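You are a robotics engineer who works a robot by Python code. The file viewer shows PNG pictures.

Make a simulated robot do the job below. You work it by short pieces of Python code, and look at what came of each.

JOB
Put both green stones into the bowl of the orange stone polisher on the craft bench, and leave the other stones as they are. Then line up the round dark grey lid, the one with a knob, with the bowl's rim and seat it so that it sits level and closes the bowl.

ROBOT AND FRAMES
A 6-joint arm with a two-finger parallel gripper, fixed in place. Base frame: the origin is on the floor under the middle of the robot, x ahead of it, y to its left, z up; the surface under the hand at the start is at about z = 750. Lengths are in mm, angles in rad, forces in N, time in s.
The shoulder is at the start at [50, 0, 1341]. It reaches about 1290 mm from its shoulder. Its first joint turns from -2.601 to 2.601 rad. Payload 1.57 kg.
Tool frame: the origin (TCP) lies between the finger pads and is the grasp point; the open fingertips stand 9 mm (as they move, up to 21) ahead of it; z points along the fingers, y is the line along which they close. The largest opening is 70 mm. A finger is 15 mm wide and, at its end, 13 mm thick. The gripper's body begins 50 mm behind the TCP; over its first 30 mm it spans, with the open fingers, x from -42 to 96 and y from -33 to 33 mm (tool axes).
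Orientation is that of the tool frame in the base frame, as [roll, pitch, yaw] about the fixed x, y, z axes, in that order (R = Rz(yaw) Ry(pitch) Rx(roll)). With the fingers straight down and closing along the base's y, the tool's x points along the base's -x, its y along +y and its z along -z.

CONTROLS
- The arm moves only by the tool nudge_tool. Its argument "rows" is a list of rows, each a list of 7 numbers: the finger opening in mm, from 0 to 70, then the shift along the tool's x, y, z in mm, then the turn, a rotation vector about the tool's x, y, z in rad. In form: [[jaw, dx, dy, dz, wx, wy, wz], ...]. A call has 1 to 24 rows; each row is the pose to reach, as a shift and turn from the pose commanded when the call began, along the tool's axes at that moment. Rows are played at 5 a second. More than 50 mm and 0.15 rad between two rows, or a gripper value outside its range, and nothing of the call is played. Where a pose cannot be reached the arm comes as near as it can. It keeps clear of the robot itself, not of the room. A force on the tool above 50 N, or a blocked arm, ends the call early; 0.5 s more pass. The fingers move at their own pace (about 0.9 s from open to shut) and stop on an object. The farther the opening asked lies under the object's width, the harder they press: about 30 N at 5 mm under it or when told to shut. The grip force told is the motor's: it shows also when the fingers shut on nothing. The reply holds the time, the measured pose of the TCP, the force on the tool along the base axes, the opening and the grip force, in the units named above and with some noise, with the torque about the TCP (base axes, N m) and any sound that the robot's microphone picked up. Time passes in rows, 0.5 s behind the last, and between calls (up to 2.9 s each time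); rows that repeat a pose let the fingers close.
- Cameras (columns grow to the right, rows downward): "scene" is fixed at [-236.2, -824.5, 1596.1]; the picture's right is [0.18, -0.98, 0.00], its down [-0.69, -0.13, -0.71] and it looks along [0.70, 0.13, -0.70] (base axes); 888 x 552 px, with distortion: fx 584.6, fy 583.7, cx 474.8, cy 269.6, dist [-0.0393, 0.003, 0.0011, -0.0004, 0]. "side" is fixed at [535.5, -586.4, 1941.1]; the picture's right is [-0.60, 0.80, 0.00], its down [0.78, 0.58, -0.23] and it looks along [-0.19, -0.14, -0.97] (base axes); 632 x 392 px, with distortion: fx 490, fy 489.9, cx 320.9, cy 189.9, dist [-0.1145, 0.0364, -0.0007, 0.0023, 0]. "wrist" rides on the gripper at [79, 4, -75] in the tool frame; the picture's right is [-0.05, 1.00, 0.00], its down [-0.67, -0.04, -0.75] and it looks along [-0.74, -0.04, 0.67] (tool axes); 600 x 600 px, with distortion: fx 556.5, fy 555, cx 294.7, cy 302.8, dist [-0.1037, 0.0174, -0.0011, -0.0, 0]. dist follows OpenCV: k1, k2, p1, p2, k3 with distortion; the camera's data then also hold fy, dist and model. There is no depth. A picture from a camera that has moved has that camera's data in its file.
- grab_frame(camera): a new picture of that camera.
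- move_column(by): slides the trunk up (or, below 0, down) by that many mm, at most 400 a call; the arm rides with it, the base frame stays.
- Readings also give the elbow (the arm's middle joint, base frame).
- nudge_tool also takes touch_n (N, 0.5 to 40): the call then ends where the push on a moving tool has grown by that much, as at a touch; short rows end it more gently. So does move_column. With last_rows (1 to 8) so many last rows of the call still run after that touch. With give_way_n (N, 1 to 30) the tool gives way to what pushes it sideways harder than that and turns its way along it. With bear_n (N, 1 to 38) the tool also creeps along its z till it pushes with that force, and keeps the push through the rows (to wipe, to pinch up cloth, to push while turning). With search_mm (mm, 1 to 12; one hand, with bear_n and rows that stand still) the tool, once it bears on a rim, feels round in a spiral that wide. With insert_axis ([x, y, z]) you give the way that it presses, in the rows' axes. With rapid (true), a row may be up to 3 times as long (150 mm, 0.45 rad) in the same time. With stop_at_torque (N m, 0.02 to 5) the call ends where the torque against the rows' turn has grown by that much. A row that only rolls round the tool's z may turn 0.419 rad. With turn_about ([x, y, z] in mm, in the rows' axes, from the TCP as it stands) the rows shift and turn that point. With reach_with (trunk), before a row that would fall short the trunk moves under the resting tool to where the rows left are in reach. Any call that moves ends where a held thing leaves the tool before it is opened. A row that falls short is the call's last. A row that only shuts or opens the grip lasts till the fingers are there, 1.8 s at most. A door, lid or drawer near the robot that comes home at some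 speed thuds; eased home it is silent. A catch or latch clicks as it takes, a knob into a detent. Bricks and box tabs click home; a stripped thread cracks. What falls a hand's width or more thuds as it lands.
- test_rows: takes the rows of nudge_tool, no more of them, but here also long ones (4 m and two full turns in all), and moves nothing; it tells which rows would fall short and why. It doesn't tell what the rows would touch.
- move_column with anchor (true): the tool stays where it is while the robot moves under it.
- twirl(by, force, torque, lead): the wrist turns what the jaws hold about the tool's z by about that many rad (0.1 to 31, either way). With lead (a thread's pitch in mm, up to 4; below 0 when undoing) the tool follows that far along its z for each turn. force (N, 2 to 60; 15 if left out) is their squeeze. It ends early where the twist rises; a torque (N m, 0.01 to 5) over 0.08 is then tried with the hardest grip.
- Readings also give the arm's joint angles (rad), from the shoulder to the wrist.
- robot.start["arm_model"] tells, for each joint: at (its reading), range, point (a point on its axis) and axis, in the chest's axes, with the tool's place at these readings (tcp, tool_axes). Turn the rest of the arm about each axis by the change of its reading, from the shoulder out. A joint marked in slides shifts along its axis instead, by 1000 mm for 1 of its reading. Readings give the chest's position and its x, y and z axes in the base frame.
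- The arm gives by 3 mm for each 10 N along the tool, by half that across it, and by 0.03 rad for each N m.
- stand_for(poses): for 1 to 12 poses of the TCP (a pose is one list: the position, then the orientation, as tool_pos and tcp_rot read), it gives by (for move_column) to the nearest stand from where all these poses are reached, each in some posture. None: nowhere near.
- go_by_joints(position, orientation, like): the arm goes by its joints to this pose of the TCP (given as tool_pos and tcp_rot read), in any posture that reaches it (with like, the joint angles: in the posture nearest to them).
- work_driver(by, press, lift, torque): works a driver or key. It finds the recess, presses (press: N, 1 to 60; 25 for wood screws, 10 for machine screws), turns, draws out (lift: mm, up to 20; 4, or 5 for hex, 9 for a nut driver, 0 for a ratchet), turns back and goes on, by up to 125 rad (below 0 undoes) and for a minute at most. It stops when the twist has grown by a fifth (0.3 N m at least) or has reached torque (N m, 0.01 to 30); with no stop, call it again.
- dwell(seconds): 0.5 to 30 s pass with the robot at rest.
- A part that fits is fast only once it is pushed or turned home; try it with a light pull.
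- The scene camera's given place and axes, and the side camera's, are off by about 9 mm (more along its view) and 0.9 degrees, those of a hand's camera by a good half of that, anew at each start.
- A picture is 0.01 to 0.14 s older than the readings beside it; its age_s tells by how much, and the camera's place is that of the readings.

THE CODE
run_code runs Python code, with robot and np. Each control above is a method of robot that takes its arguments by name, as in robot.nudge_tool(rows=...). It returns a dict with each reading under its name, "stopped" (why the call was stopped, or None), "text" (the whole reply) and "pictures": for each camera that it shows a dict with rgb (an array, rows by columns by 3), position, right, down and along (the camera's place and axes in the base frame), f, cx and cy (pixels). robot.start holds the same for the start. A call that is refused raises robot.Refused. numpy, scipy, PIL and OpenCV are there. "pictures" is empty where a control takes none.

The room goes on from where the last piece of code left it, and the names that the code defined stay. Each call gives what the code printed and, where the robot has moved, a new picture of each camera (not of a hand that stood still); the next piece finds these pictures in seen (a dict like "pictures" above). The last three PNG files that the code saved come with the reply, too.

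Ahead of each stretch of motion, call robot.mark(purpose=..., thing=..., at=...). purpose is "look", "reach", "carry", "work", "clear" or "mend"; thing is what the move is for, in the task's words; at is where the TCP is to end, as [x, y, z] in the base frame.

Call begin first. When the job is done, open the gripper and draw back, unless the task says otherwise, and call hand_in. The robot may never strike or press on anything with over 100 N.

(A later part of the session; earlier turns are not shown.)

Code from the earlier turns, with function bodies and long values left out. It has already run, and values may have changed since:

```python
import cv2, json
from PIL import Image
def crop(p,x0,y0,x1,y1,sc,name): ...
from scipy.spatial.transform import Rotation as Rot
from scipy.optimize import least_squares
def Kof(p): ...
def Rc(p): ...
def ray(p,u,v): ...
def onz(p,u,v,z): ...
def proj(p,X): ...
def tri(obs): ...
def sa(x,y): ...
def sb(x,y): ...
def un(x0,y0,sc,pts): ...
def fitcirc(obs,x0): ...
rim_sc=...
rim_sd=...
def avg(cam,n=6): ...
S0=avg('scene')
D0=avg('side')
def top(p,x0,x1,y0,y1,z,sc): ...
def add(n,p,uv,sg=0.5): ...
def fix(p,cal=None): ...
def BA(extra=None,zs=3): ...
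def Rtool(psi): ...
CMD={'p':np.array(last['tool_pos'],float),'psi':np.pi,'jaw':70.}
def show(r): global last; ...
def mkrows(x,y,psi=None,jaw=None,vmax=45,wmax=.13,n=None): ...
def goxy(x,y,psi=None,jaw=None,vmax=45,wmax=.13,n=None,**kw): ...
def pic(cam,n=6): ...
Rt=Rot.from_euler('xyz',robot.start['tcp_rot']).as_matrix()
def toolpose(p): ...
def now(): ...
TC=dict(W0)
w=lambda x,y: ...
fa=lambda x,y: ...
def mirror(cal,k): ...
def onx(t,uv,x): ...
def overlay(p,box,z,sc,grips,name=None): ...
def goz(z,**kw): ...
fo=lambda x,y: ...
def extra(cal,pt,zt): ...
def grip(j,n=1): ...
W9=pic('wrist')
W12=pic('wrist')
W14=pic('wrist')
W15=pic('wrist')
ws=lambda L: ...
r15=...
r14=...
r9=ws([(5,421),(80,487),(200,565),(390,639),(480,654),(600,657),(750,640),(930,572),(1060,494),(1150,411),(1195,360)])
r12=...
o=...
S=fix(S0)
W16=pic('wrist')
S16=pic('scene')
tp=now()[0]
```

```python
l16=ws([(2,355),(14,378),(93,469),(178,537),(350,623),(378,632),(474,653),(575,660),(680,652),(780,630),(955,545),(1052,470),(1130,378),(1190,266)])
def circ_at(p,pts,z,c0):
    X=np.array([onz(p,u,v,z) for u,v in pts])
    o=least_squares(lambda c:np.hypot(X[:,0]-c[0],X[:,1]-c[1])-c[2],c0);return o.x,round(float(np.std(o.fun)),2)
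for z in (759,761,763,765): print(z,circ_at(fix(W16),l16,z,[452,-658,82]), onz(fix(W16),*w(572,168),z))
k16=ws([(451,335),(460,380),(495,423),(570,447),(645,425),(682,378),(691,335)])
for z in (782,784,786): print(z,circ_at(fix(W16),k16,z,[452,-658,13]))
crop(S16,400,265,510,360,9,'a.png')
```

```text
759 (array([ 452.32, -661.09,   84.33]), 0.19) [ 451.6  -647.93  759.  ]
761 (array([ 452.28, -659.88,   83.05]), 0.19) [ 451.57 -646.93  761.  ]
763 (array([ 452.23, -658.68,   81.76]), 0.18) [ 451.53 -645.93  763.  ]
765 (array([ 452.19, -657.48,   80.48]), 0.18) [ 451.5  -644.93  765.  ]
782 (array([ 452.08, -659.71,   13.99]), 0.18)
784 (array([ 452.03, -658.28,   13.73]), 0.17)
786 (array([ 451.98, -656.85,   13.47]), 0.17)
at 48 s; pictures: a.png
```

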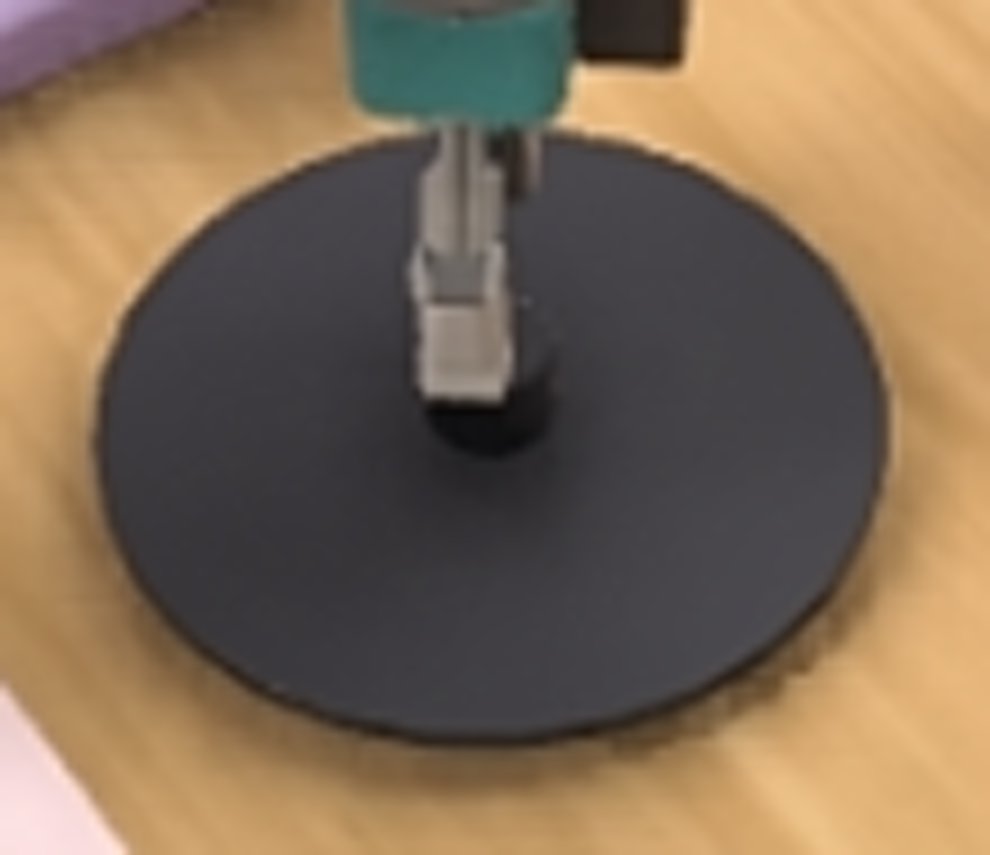

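```python
CMD['p'][:2]=451.4,-657.6
robot.mark(purpose='reach',thing='lid knob',at=[452.7,-660.4,786])
goxy(452.7,-660.4,n=1)
goz(786)
W17=pic('wrist');print(now()[0])
grip(18)
W18=pic('wrist');S18=pic('scene');D18=pic('side');print(now()[0])
crop(W18,0,0,600,600,2,'a.png')
```

```text
{'stopped': None, 'time_s': 48.6, 'tool_pos': [453.5, -660.2, 820.6], 'tcp_rot': [3.139, 0.002, 1.678], 'contact_force': [0.0, 0.4, 0.3], 'torque': [-0.02, 0.0, 0.0], 'grip_width': 41.4, 'grip_force': 0.0, 'joint angles': [1.023, 0.0, 0.152, 0.141, 0.002, -1.567, 0.44]}
["joints allow a turn about the tool's z of: [2.443, -3.316]"]
{'stopped': None, 'time_s': 49.5, 'tool_pos': [453.5, -659.2, 786.8], 'tcp_rot': [3.139, 0.002, 1.678], 'contact_force': [0.5, 0.8, -0.6], 'torque': [0.01, 0.04, -0.04], 'grip_width': 41.4, 'grip_force': 0.2, 'joint angles': [1.023, 0.0, 0.152, 0.141, 0.002, -1.567, 0.44]}
[ 453.55 -660.33  786.26]
{'stopped': None, 'time_s': 50.2, 'tool_pos': [452.7, -659.5, 787.0], 'tcp_rot': [3.139, 0.002, 1.678], 'contact_force': [0.5, -0.1, 0.8], 'torque': [0.0, 0.0, 0.0], 'grip_width': 27.8, 'grip_force': 27.6, 'joint angles': [1.023, 0.0, 0.152, 0.141, 0.002, -1.567, 0.44]}
['mean force: [-0.17, 0.02, 0.34]', "joints allow a turn about the tool's z of: [2.443, -3.316]"]
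[ 452.27 -660.21  787.22]
at 50 s; pictures: scene, wrist, side, a.png
```

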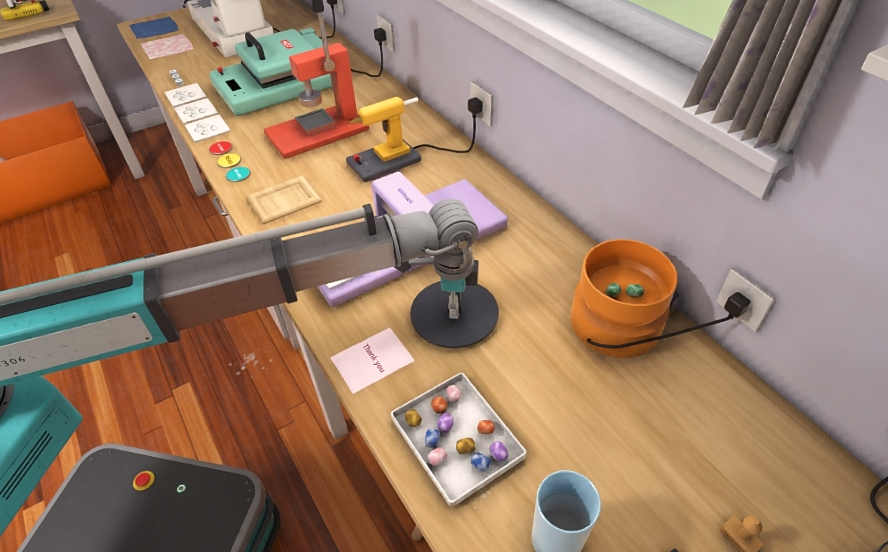

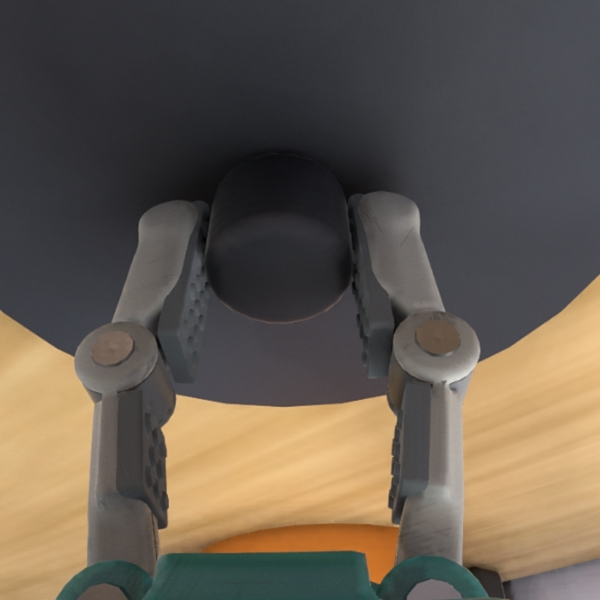

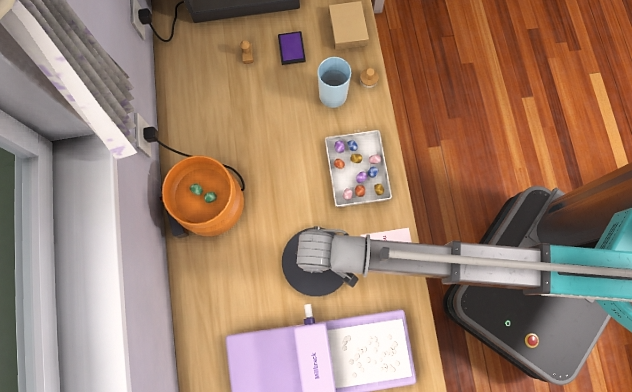

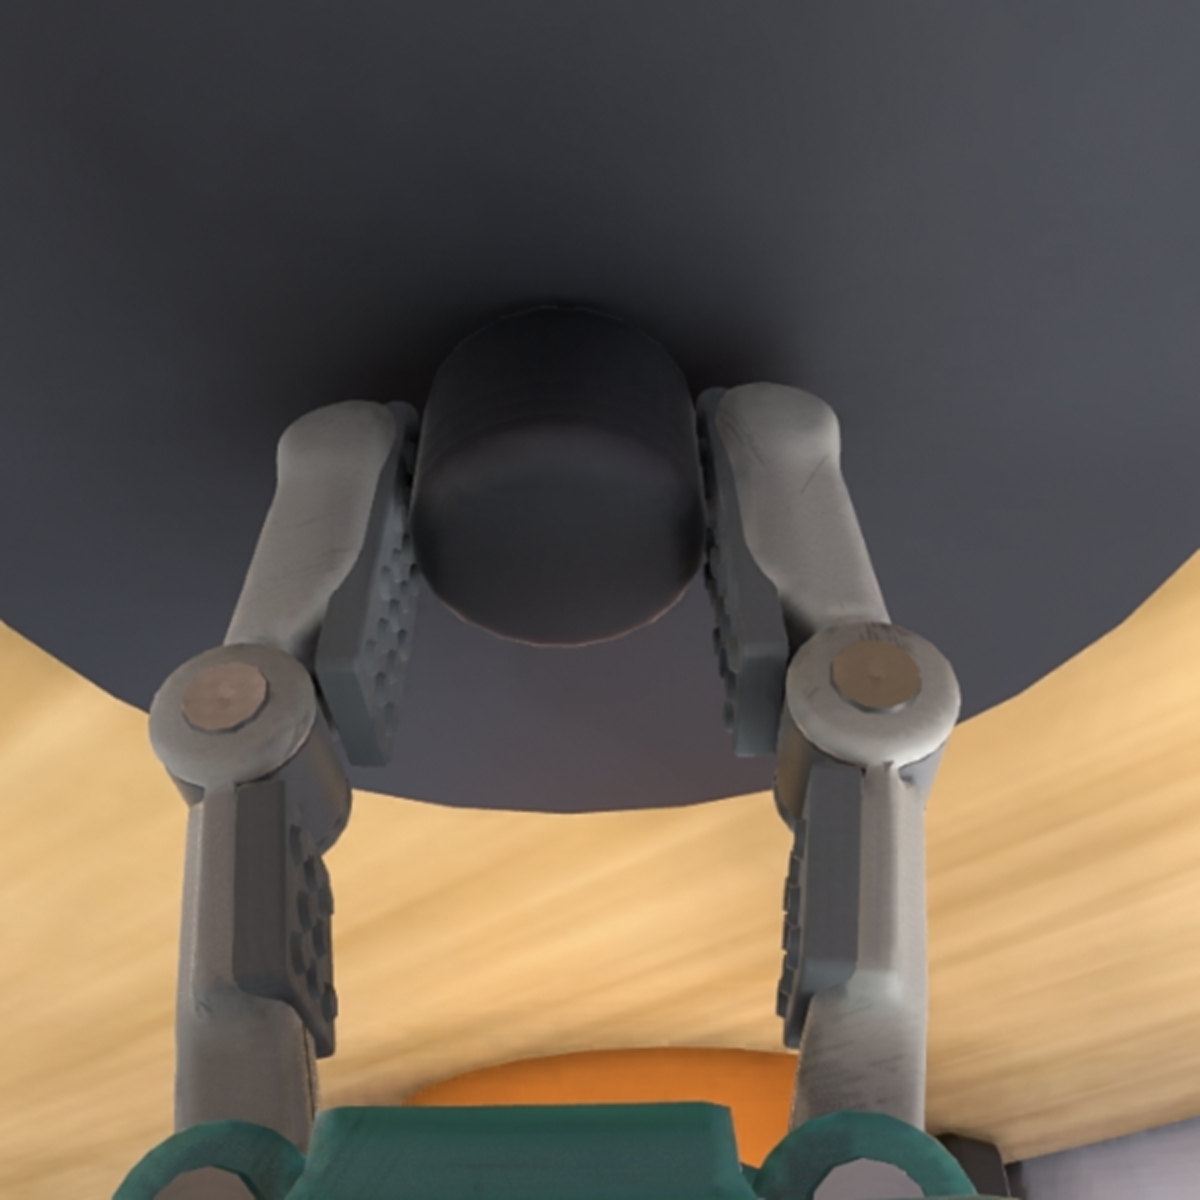

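```python
l18=ws([(2,621),(106,693),(150,711),(355,791),(450,807),(568,813),(686,806),(772,792),(960,722),(1020,695),(1120,626),(1198,548)])
k18=ws([(414,545),(440,598),(490,633),(558,647),(625,634),(680,594),(704,545)])
t=fix(TC)
for z in (23,24,25,26): print(z,circ_at(t,l18,z,[0,0,82]),onz(t,*w(558,304),z))
for z in (1,3,5): print(z,circ_at(t,k18,z,[0,0,13]))
robot.mark(purpose='carry',thing='lid',at=[494.1,-960,914])
r=goz(938)
W19=pic('wrist');S19=pic('scene');D19=pic('side');print(now()[0])
assert r['grip_width']>24 and not r['stopped']
crop(S19,400,190,560,310,7,'a.png')
```

```text
23 (array([ 1.06, -0.3 , 79.22]), 0.43) [14.63  0.68 23.  ]
24 (array([ 0.26, -0.37, 80.09]), 0.43) [13.98  0.62 24.  ]
25 (array([-0.54, -0.44, 80.96]), 0.44) [13.33  0.55 25.  ]
26 (array([-1.34, -0.52, 81.83]), 0.44) [12.68  0.49 26.  ]
1 (array([ 3.05,  0.21, 12.72]), 0.21)
3 (array([ 1.  ,  0.02, 13.09]), 0.22)
5 (array([-1.06, -0.16, 13.46]), 0.22)
{'stopped': None, 'time_s': 52.5, 'tool_pos': [452.5, -661.1, 937.7], 'tcp_rot': [3.139, 0.002, 1.678], 'contact_force': [-0.3, 1.2, -0.6], 'torque': [-0.01, -0.02, -0.01], 'grip_width': 27.8, 'grip_force': 27.7, 'joint angles': [1.025, 0.0, 0.152, 0.141, 0.002, -1.567, 0.438]}
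[ 452.89 -660.29  938.02]
at 52 s; pictures: scene, wrist, side, a.png
```

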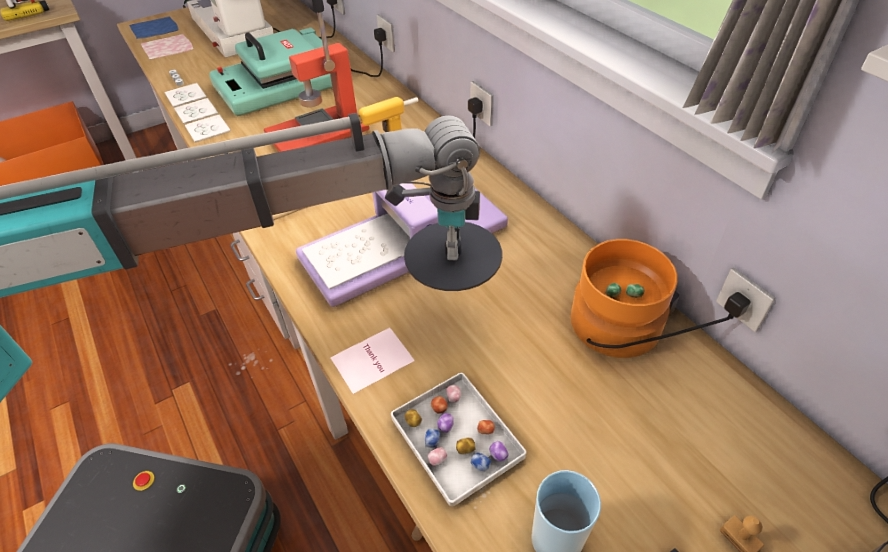

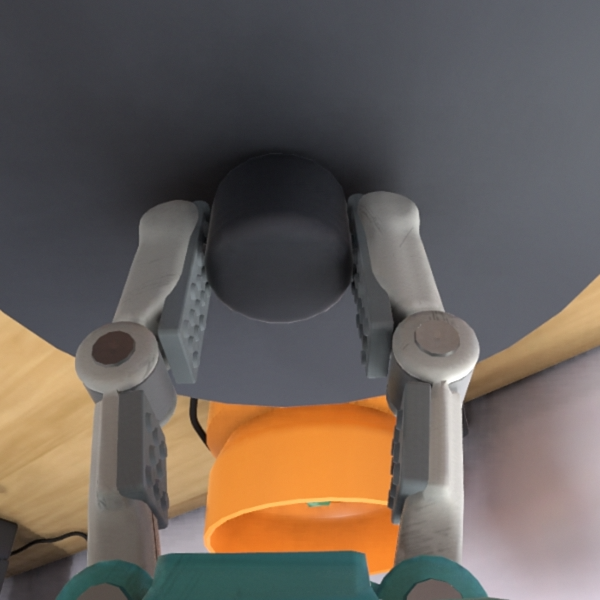

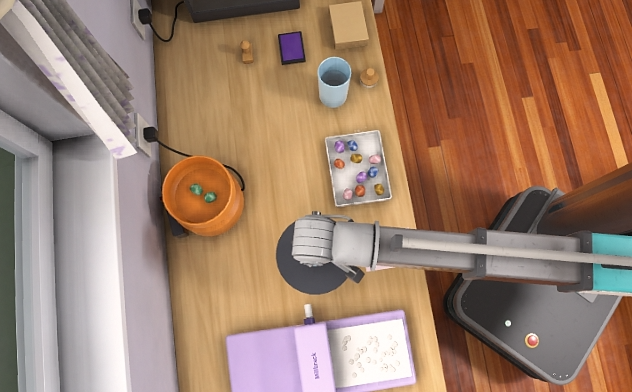

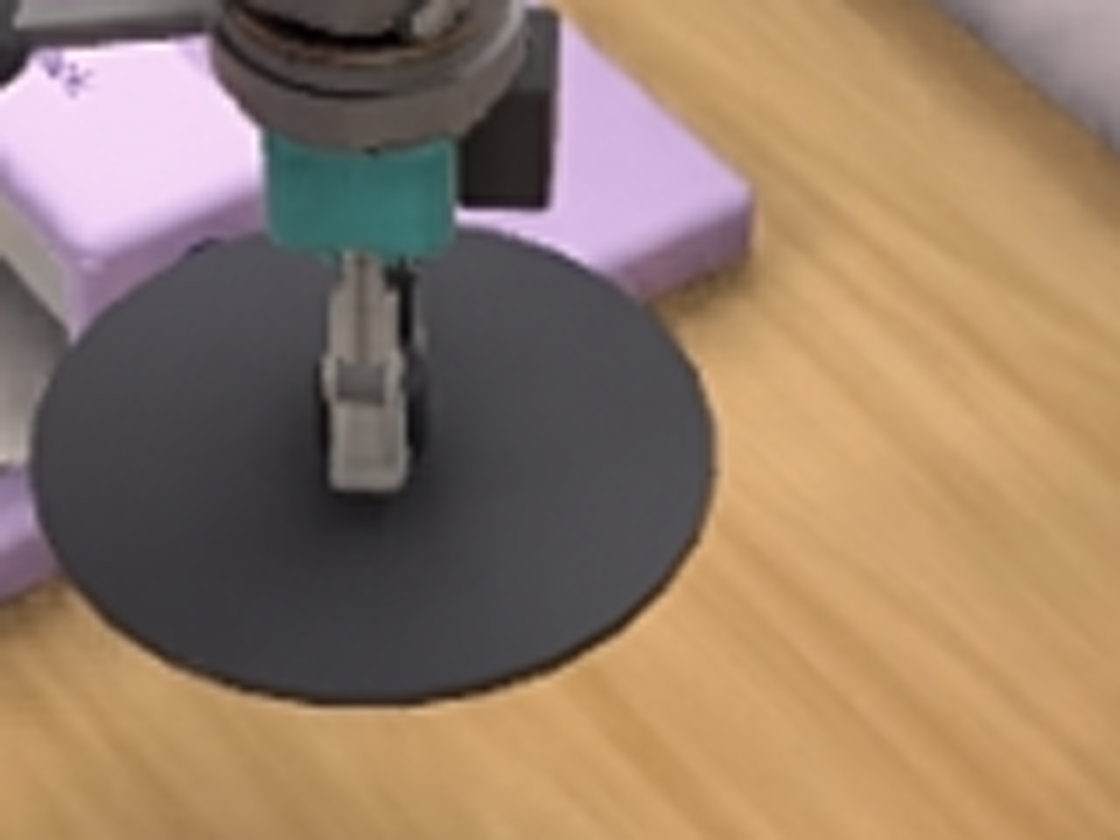

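```python
CMD['p'][:2]=452.9,-660.1
goxy(494.2,-959.6,vmax=38)
goz(926.5)
W20=pic('wrist');S20=pic('scene',10);D20=pic('side',10);print(now()[0])
crop(S20,560,205,700,345,7,'a.png')
crop(D20,145,135,255,245,9,'b.png')
```

```text
{'stopped': None, 'time_s': 55.2, 'tool_pos': [495.3, -960.2, 938.4], 'tcp_rot': [3.139, 0.002, 1.678], 'contact_force': [-0.6, 0.5, -0.6], 'torque': [-0.01, -0.01, 0.0], 'grip_width': 27.8, 'grip_force': 28.2, 'joint angles': [1.136, 0.0, 0.293, 0.283, 0.002, -1.567, 0.326]}
["joints allow a turn about the tool's z of: [2.618, -3.316]"]
{'stopped': None, 'time_s': 55.9, 'tool_pos': [495.9, -960.5, 925.6], 'tcp_rot': [3.139, 0.002, 1.678], 'contact_force': [0.7, -0.2, -1.0], 'torque': [0.03, 0.0, -0.01], 'grip_width': 27.8, 'grip_force': 28.1, 'joint angles': [1.136, 0.0, 0.295, 0.284, 0.002, -1.567, 0.326]}
[ 496.26 -960.93  926.16]
at 56 s; pictures: scene, wrist, side, a.png, b.png
```

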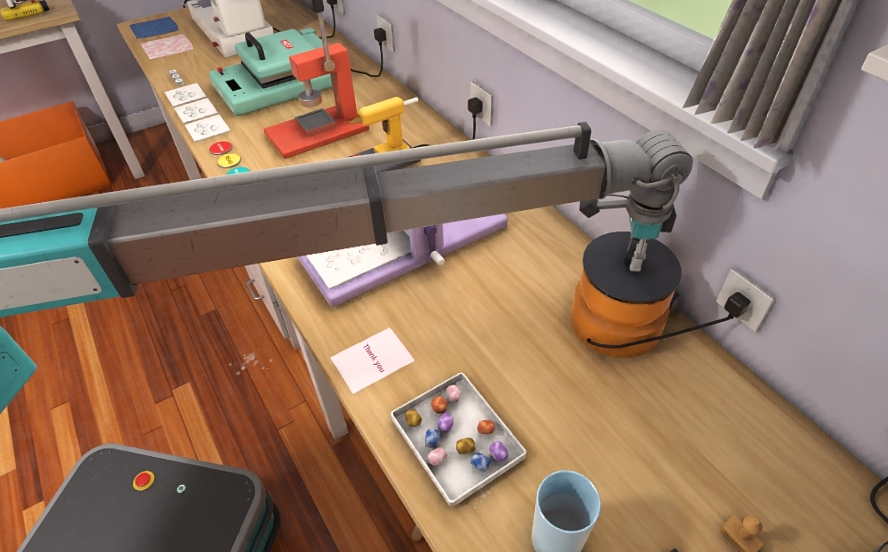

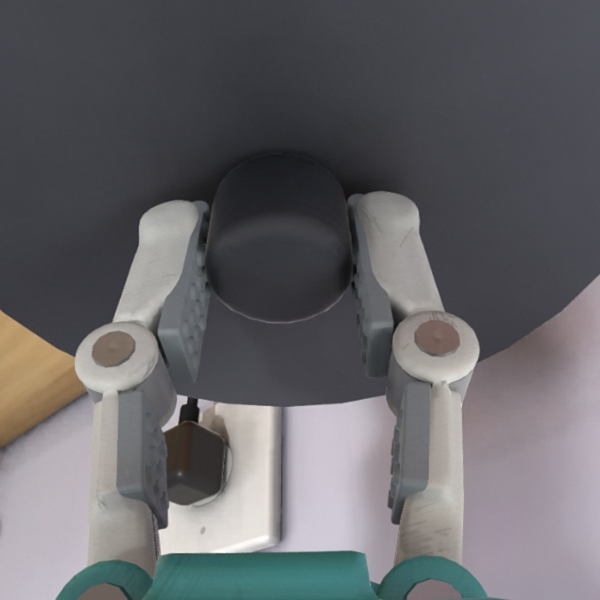

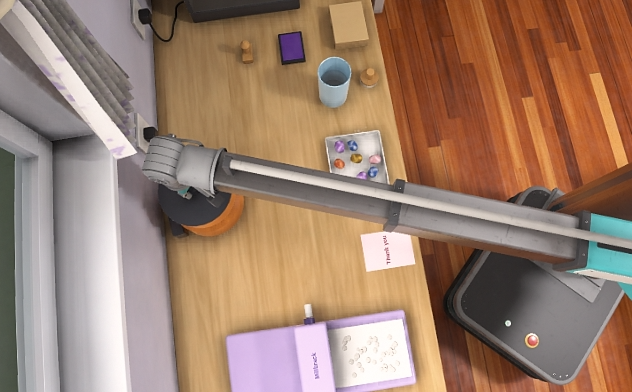

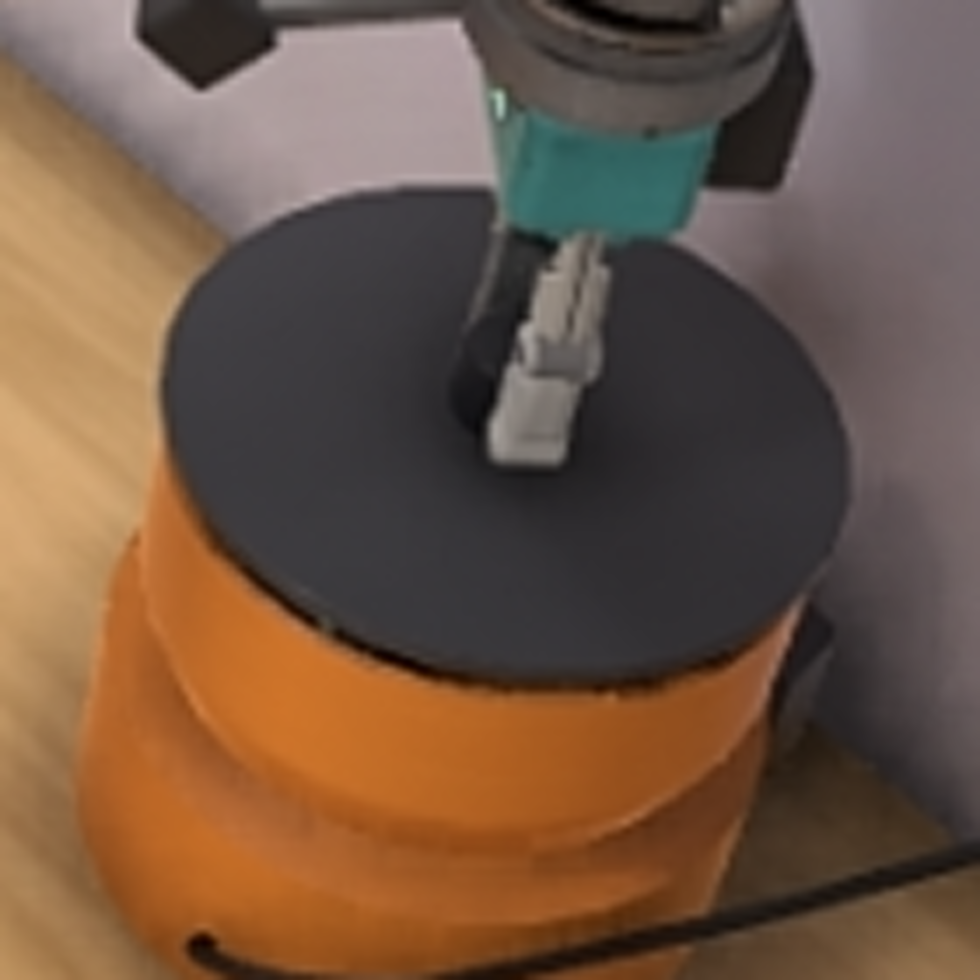

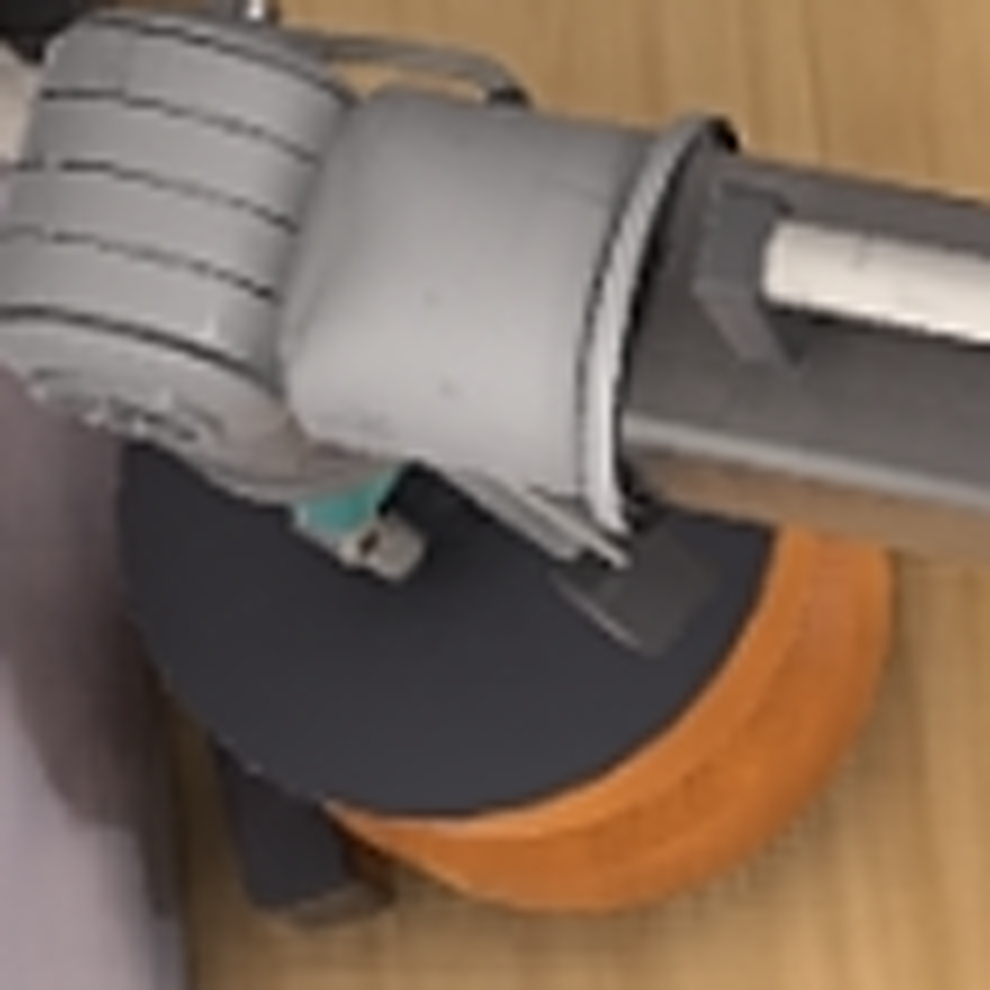

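```python
a=un(560,205,7,[(420,186),(310,203),(225,247),(180,305),(161,385),(690,250),(765,308),(820,375),(851,470),(825,570),(760,635),(670,675),(550,683),(430,660),(300,600),(215,525)])
b=un(145,135,9,[(117,490),(125,580),(165,680),(330,800),(440,819),(550,797),(650,740),(725,660),(775,545)])
print('lid',fitcirc([(fix(S20),a),(fix(D20),b)],[495,-960,900,82]))
for z in (899,900,901): print(z,circ_at(fix(S20),a,z,[495,-960,82]),circ_at(fix(D20),b,z,[495,-960,82]))
for z in (884,885,886): print(z,circ_at(fix(S0),rim_sc,z,[495,-960,82]),circ_at(fix(D0),rim_sd,z,[495,-960,82]))
def ring(p,z,c,rs):
    x0,x1,y0,y1=394,594,-1060,-860;sc=4
    im=np.ascontiguousarray(top(fix(p),x0,x1,y0,y1,z,sc))
    for r in rs:
        for t in np.linspace(0,2*np.pi,90):
            cv2.circle(im,(int(round((c[0]+r*np.cos(t)-x0)*sc)),int(round((y1-c[1]-r*np.sin(t))*sc))),1,(0,255,255),-1)
    return im
c=(494.3,-960)
Image.fromarray(np.hstack([ring(S19,886,c,[79.5]),ring(D19,886,c,[79.5])])).save('a.png')
Image.fromarray(np.hstack([ring(S20,900.5,c,[82]),ring(D20,900.5,c,[82])])).save('b.png')
```

```text
lid (array([ 495.25, -961.5 ,  898.99,   83.89]), np.float64(0.9271145888169183))
899 (array([ 495.17, -961.11,   84.08]), 0.99) (array([ 496.27, -961.59,   83.09]), 0.27)
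900 (array([ 494.11, -960.91,   83.96]), 0.99) (array([ 496.3 , -961.23,   83.01]), 0.27)
901 (array([ 493.06, -960.71,   83.84]), 0.99) (array([ 496.34, -960.87,   82.93]), 0.27)
884 (array([ 495.99, -962.  ,   80.19]), 0.94) (array([ 494.49, -959.91,   79.85]), 0.7)
885 (array([ 494.96, -961.8 ,   80.07]), 0.94) (array([ 494.52, -959.56,   79.77]), 0.7)
886 (array([ 493.93, -961.61,   79.96]), 0.94) (array([ 494.56, -959.21,   79.7 ]), 0.7)
at 56 s; pictures: a.png, b.png
```

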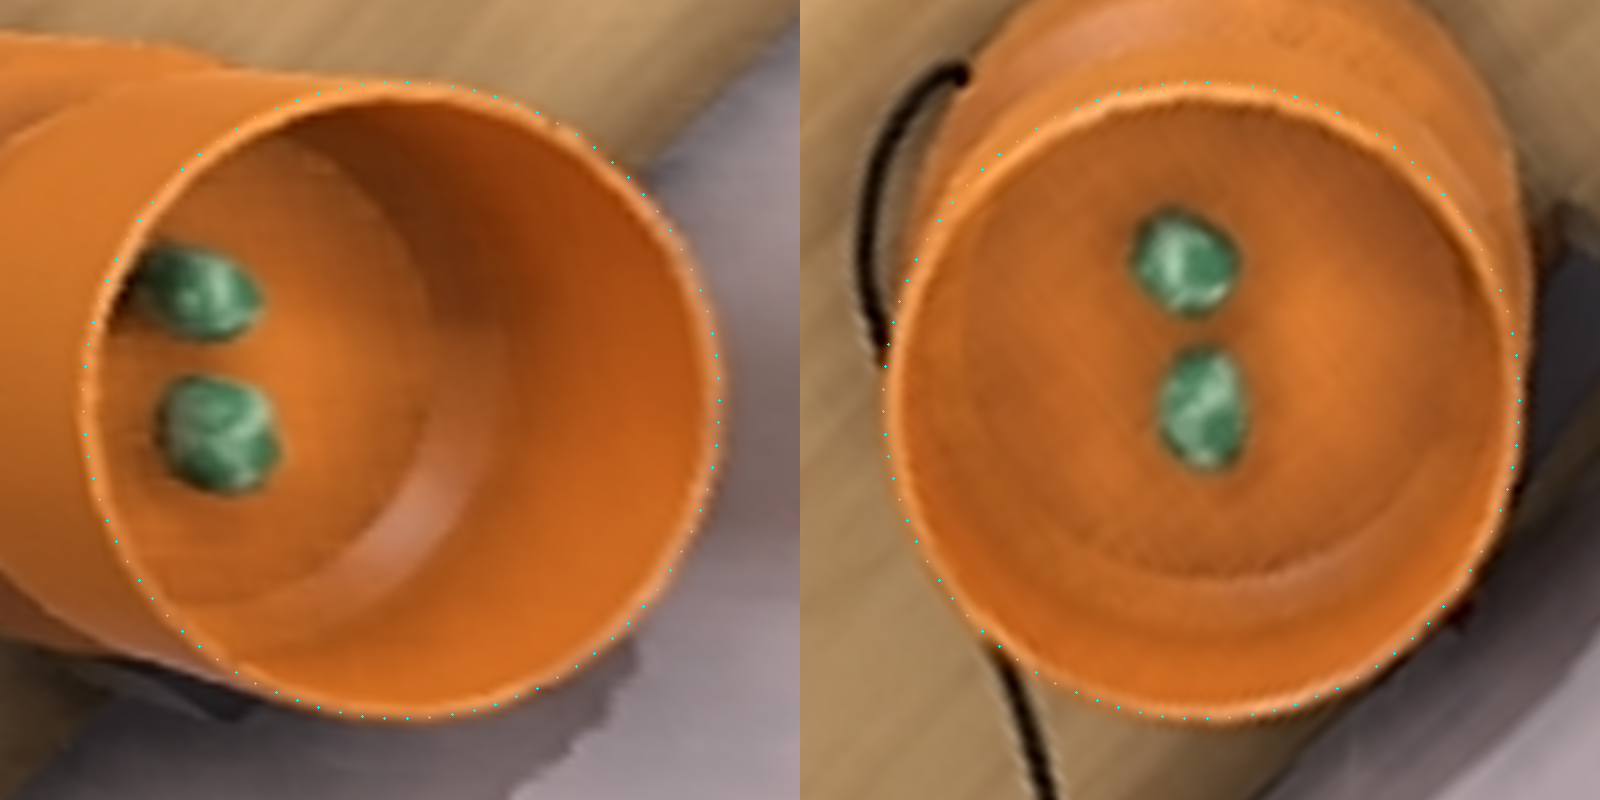

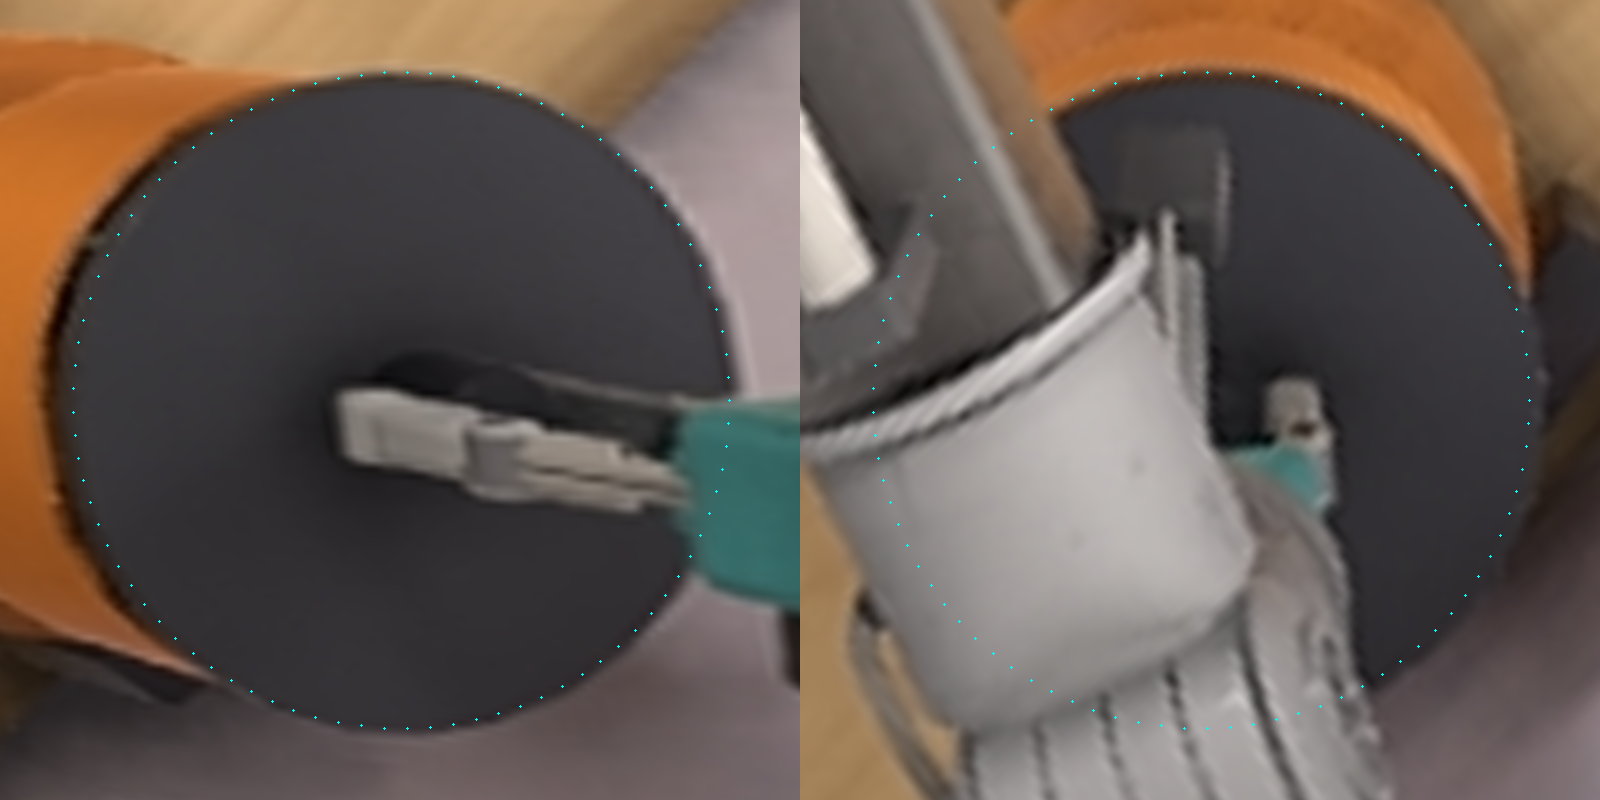

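```python
CMD['p'][:2]=495.8,-960.6
robot.mark(purpose='carry',thing='lid',at=[494.4,-959.6,914])
goxy(494.4,-959.6,n=1)
r=goz(908,touch_n=6)
W21=pic('wrist');S21=pic('scene',10);D21=pic('side',10);print(now()[0])
crop(S21,560,205,700,345,7,'a.png')
Image.fromarray(np.hstack([ring(S21,889,c,[82]),ring(D21,889,c,[82])])).save('b.png')
```

```text
{'stopped': None, 'time_s': 56.5, 'tool_pos': [494.6, -959.1, 927.1], 'tcp_rot': [3.139, 0.002, 1.678], 'contact_force': [-0.2, -0.3, -0.7], 'torque': [0.02, -0.01, -0.04], 'grip_width': 27.8, 'grip_force': 27.8, 'joint angles': [1.138, 0.0, 0.293, 0.283, 0.002, -1.567, 0.325]}
["joints allow a turn about the tool's z of: [2.618, -3.316]"]
{'stopped': 'the force on the tool changed by as much as was asked; the commanded pose is now the measured one', 'time_s': 57.8, 'tool_pos': [492.6, -960.9, 919.2], 'tcp_rot': [3.128, 0.001, 1.678], 'contact_force': [-1.1, 0.9, -0.4], 'torque': [0.02, -0.01, 0.0], 'grip_width': 27.8, 'grip_force': 27.6, 'joint angles': [1.14, 0.0, 0.293, 0.283, 0.01, -1.562, 0.325]}
['stopped: the force on the tool changed by as much as was asked; the commanded pose is now the measured one']
[ 493.66 -960.14  919.32]
at 58 s; pictures: scene, wrist, side, a.png, b.png
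```

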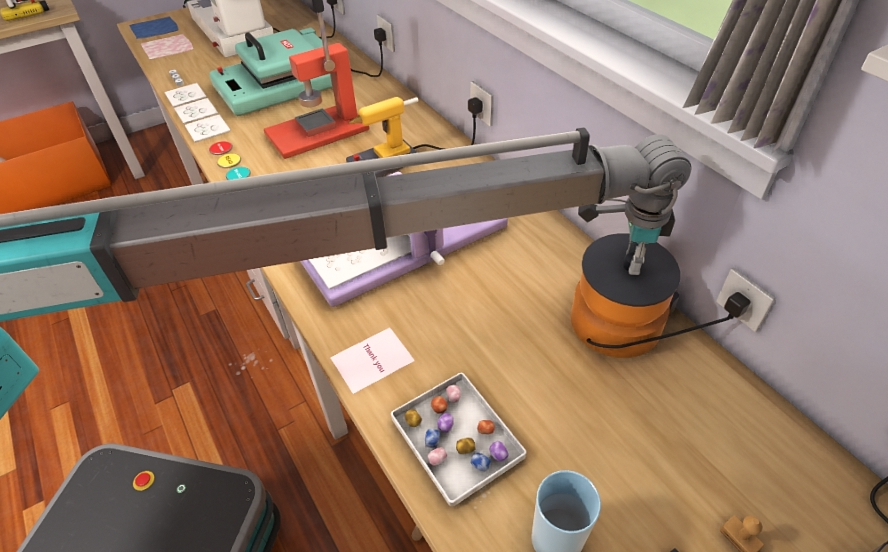

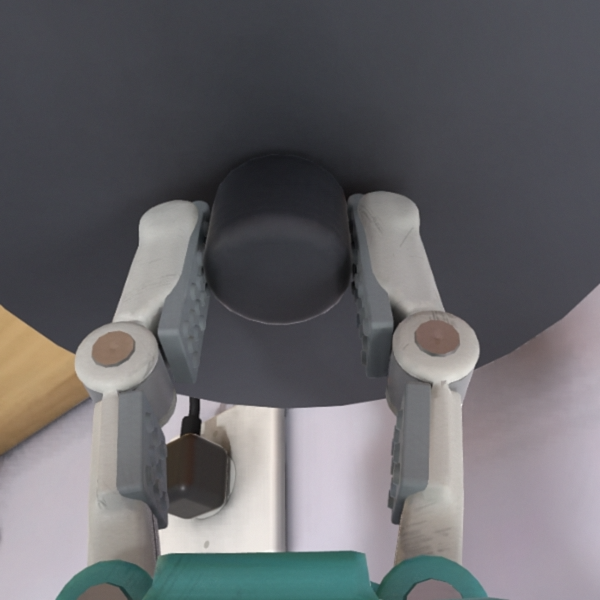

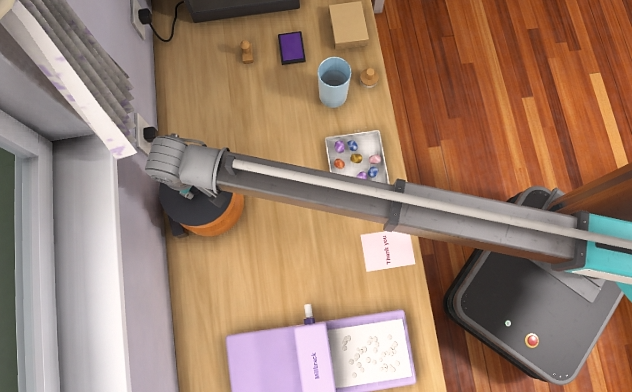

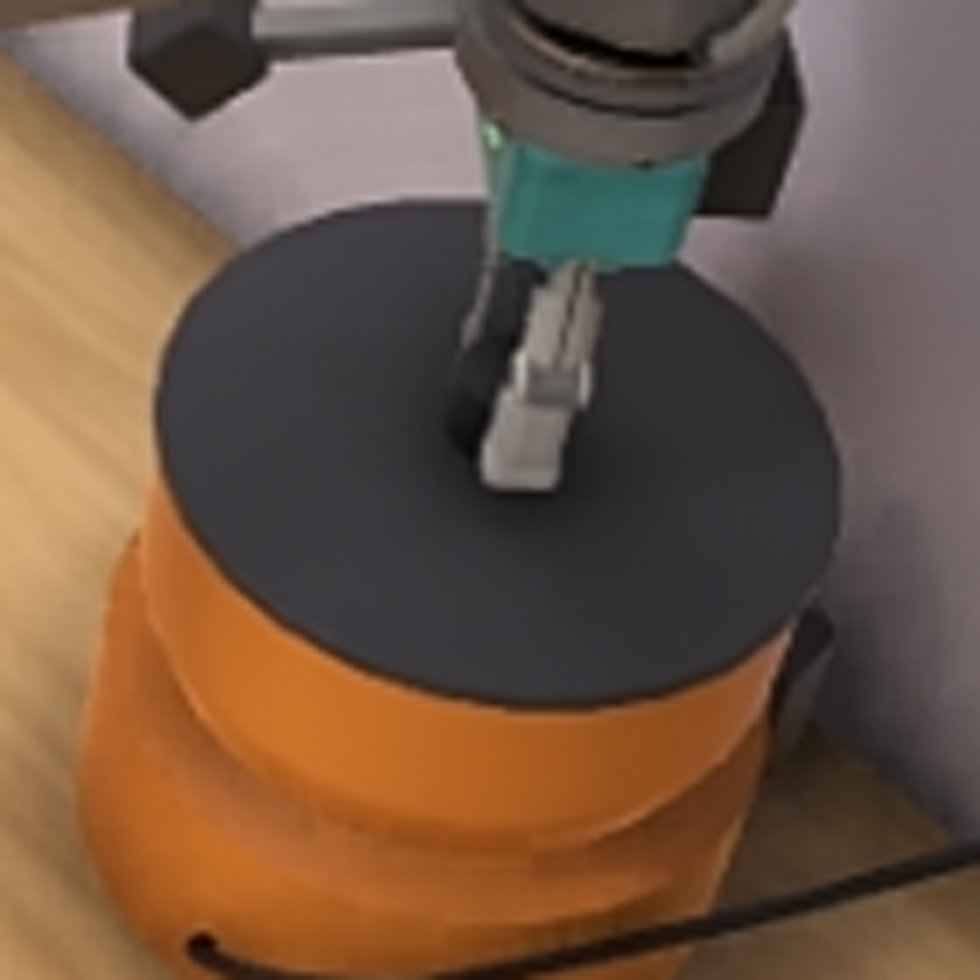

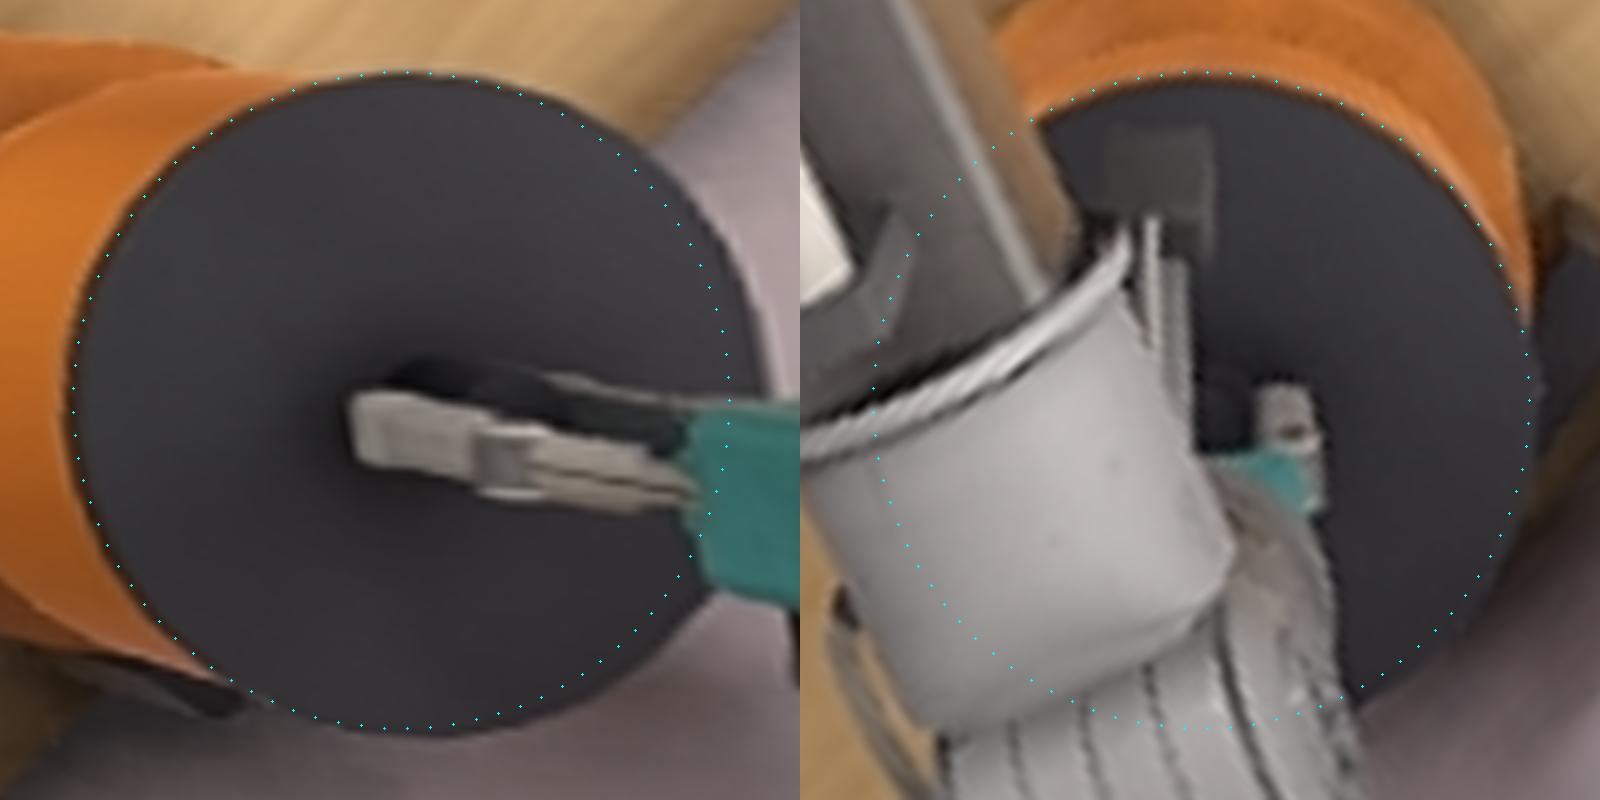

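```python
from scipy.ndimage import map_coordinates,gaussian_filter1d
def lidedge_w(p):
    g=p['rgb'].astype(float).mean(2);out=[]
    for u in list(range(3,70,4))+list(range(182,382,6))+list(range(484,598,4)):
        v0=int(np.interp(u,[0,75,180,285,385,480,560,600],[310,355,396,407,396,361,315,275]))
        s=g[v0-18:v0+22,u];d=np.diff(s)
        dark=s[:3].mean();i=np.argmax(s>dark+25)
        if s[:i].min()<dark-18 or i<3: continue
        hi=s[min(i+3,len(s)-1)];th=(dark+hi)/2;j=np.argmax(s>th)
        out.append((u,v0-18+j-1+(th-s[j-1])/(s[j]-s[j-1])))
    return np.array(out)
e0=lidedge_w(W18);e1=lidedge_w(W21);e20=lidedge_w(W20)
t=fix(TC)
c0,_=circ_at(t,e0,25.7,[0,0,82]);print(c0,_)
def res_tilt(x,e):
    R=Rot.from_rotvec([x[0],x[1],0]).as_matrix();piv=np.array([0,0,11.])
    C=piv+R@(np.array([c0[0],c0[1],25.7])-piv)+[0,0,x[2]];n=R[:,2];r=[]
    for u,v in e:
        o,d=ray(t,u,v);X=o+d*((C-o)@n)/(d@n);r.append(np.linalg.norm(X-C)-c0[2])
    return np.r_[r,x[2]*5]
for e in (e20,e1):
    o=least_squares(res_tilt,[0,0,0],args=(e,),loss='soft_l1',f_scale=.5);print(np.round(o.x,4).tolist(),np.std(o.fun))
R=Rot.from_rotvec([o.x[0],o.x[1],0]).as_matrix();tp,Rt=toolpose(W21)
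print('tool z',np.round(Rt[:,2],4).tolist(),'before',np.round(toolpose(W20)[1][:,2],4).tolist(),'lid down normal',np.round(Rt@R[:,2],4).tolist())
print('plug centre',tp+Rt@(np.array([0,0,11])+R@np.array([c0[0],c0[1],24.4])))
crop(W21,0,100,600,500,2,'a.png')
```

```text
Traceback (most recent call last):
  File "code36", line 12, in <module>
    e0=lidedge_w(W18);e1=lidedge_w(W21);e20=lidedge_w(W20)
                         ~~~~~~~~~^^^^^
  File "code36", line 8, in lidedge_w
    if s[:i].min()<dark-18 or i<3: continue
       ~~~~~~~~~^^
ValueError: zero-size array to reduction operation minimum which has no identity
at 58 s; pictures: none, as the robot has not moved
```

```python
def lidedge_w(p):
    g=p['rgb'].astype(float).mean(2);out=[]
    for u in list(range(3,70,4))+list(range(206,382,6))+list(range(484,598,4)):
        v0=int(np.interp(u,[0,75,180,285,385,480,560,600],[310,355,396,407,396,361,315,275]))
        s=g[v0-18:v0+22,u]
        dark=s[:3].mean();i=np.argmax(s>dark+25)
        if i<3 or s[:i].min()<dark-25: continue
        hi=s[min(i+3,len(s)-1)];th=(dark+hi)/2;j=np.argmax(s>th)
        out.append((u,v0-18+j-1+(th-s[j-1])/(s[j]-s[j-1])))
    return np.array(out)
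e0=lidedge_w(W18);e1=lidedge_w(W21);e20=lidedge_w(W20)
t=fix(TC)
c0,_=circ_at(t,e0,25.7,[0,0,82]);print(c0,_,len(e0),len(e1))
def res_tilt(x,e):
    R=Rot.from_rotvec([x[0],x[1],0]).as_matrix();piv=np.array([0,0,11.])
    C=piv+R@(np.array([c0[0],c0[1],25.7])-piv)+[0,0,x[2]];n=R[:,2];r=[]
    for u,v in e:
        o,d=ray(t,u,v);X=o+d*((C-o)@n)/(d@n);r.append(np.linalg.norm(X-C)-c0[2])
    return np.r_[r,x[2]*5]
def lidpose(W):
    o=least_squares(res_tilt,[0,0,0],args=(lidedge_w(W),),loss='soft_l1',f_scale=.5);print('in hand',np.round(o.x,4).tolist(),np.std(o.fun))
    R=Rot.from_rotvec([o.x[0],o.x[1],0]).as_matrix();tp,Rt=toolpose(W)
    print(' tool z',np.round(Rt[:,2],4).tolist(),'lid down normal',np.round(Rt@R[:,2],4).tolist(),'plug centre',tp+Rt@(np.array([0,0,11])+R@np.array([c0[0],c0[1],24.4])))
for W in (W18,W20,W21): lidpose(W)
crop(W21,0,100,600,500,2,'a.png')
```

```text
[-0.63 -0.65 81.64] 0.16 76 76
in hand [0.0, -0.0, 0.0021] 0.1608232011082428
 tool z [0.0026, 0.0023, -1.0] lid down normal [0.0026, 0.0022, -1.0] plug centre [ 451.79 -660.82  751.81]
in hand [-0.0001, 0.0003, 0.0148] 0.17597510465861163
 tool z [0.0025, 0.0018, -0.9999] lid down normal [0.0026, 0.0021, -0.9999] plug centre [ 495.78 -961.55  890.76]
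in hand [-0.0199, -0.0062, -0.0867] 0.172050725474365
 tool z [0.0126, 0.0004, -0.9999] lid down normal [0.033, -0.0037, -0.9994] plug centre [ 494.02 -960.92  883.91]
at 58 s; pictures: a.png
```

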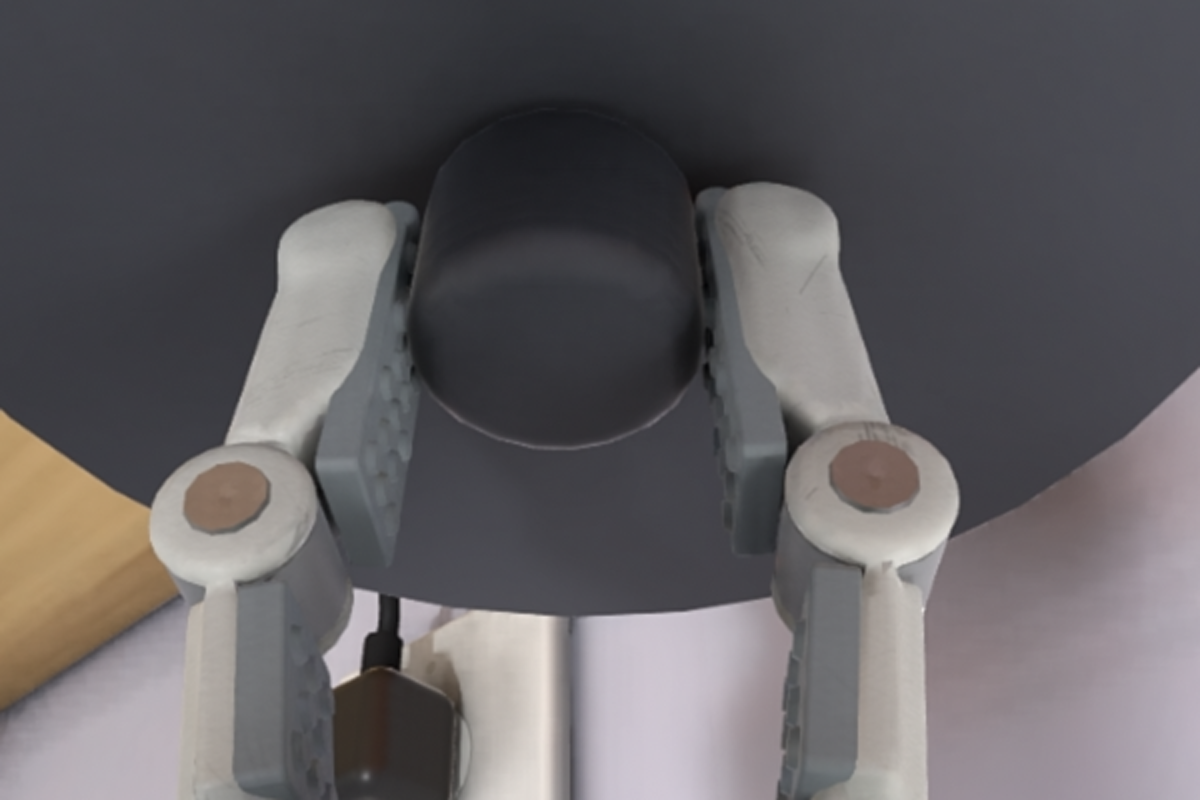

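```python
robot.mark(purpose='work',thing='lid',at=[492.3,-959.6,914])
Rt=Rtool(CMD['psi']);d=Rt.T@np.array([-2.0,0.9,0])
rows=[[18,d[0],d[1],0,0,0,0],[18,d[0],d[1],0,0.028,0.005,0]]
r=show(robot.nudge_tool(rows=[[float(v) for v in q] for q in rows],turn_about=[0,0,35],touch_n=5))
W22=pic('wrist');lidpose(W22)
```

```text
{'stopped': None, 'time_s': 58.6, 'tool_pos': [492.5, -960.8, 919.0], 'tcp_rot': [-3.132, 0.0, 1.678], 'contact_force': [2.2, -2.1, -1.1], 'torque': [-0.08, -0.04, 0.07], 'grip_width': 27.8, 'grip_force': 27.8, 'joint angles': [1.136, 0.0, 0.293, 0.283, -0.01, -1.573, 0.326]}
["joints allow a turn about the tool's z of: [2.618, -3.316]"]
in hand [-0.0202, -0.0063, -0.0856] 0.173629374729835
 tool z [-0.0102, 0.0022, -0.9999] lid down normal [0.0105, -0.002, -0.9999] plug centre [ 493.64 -960.53  883.18]
at 59 s; pictures: scene, wrist, side
```

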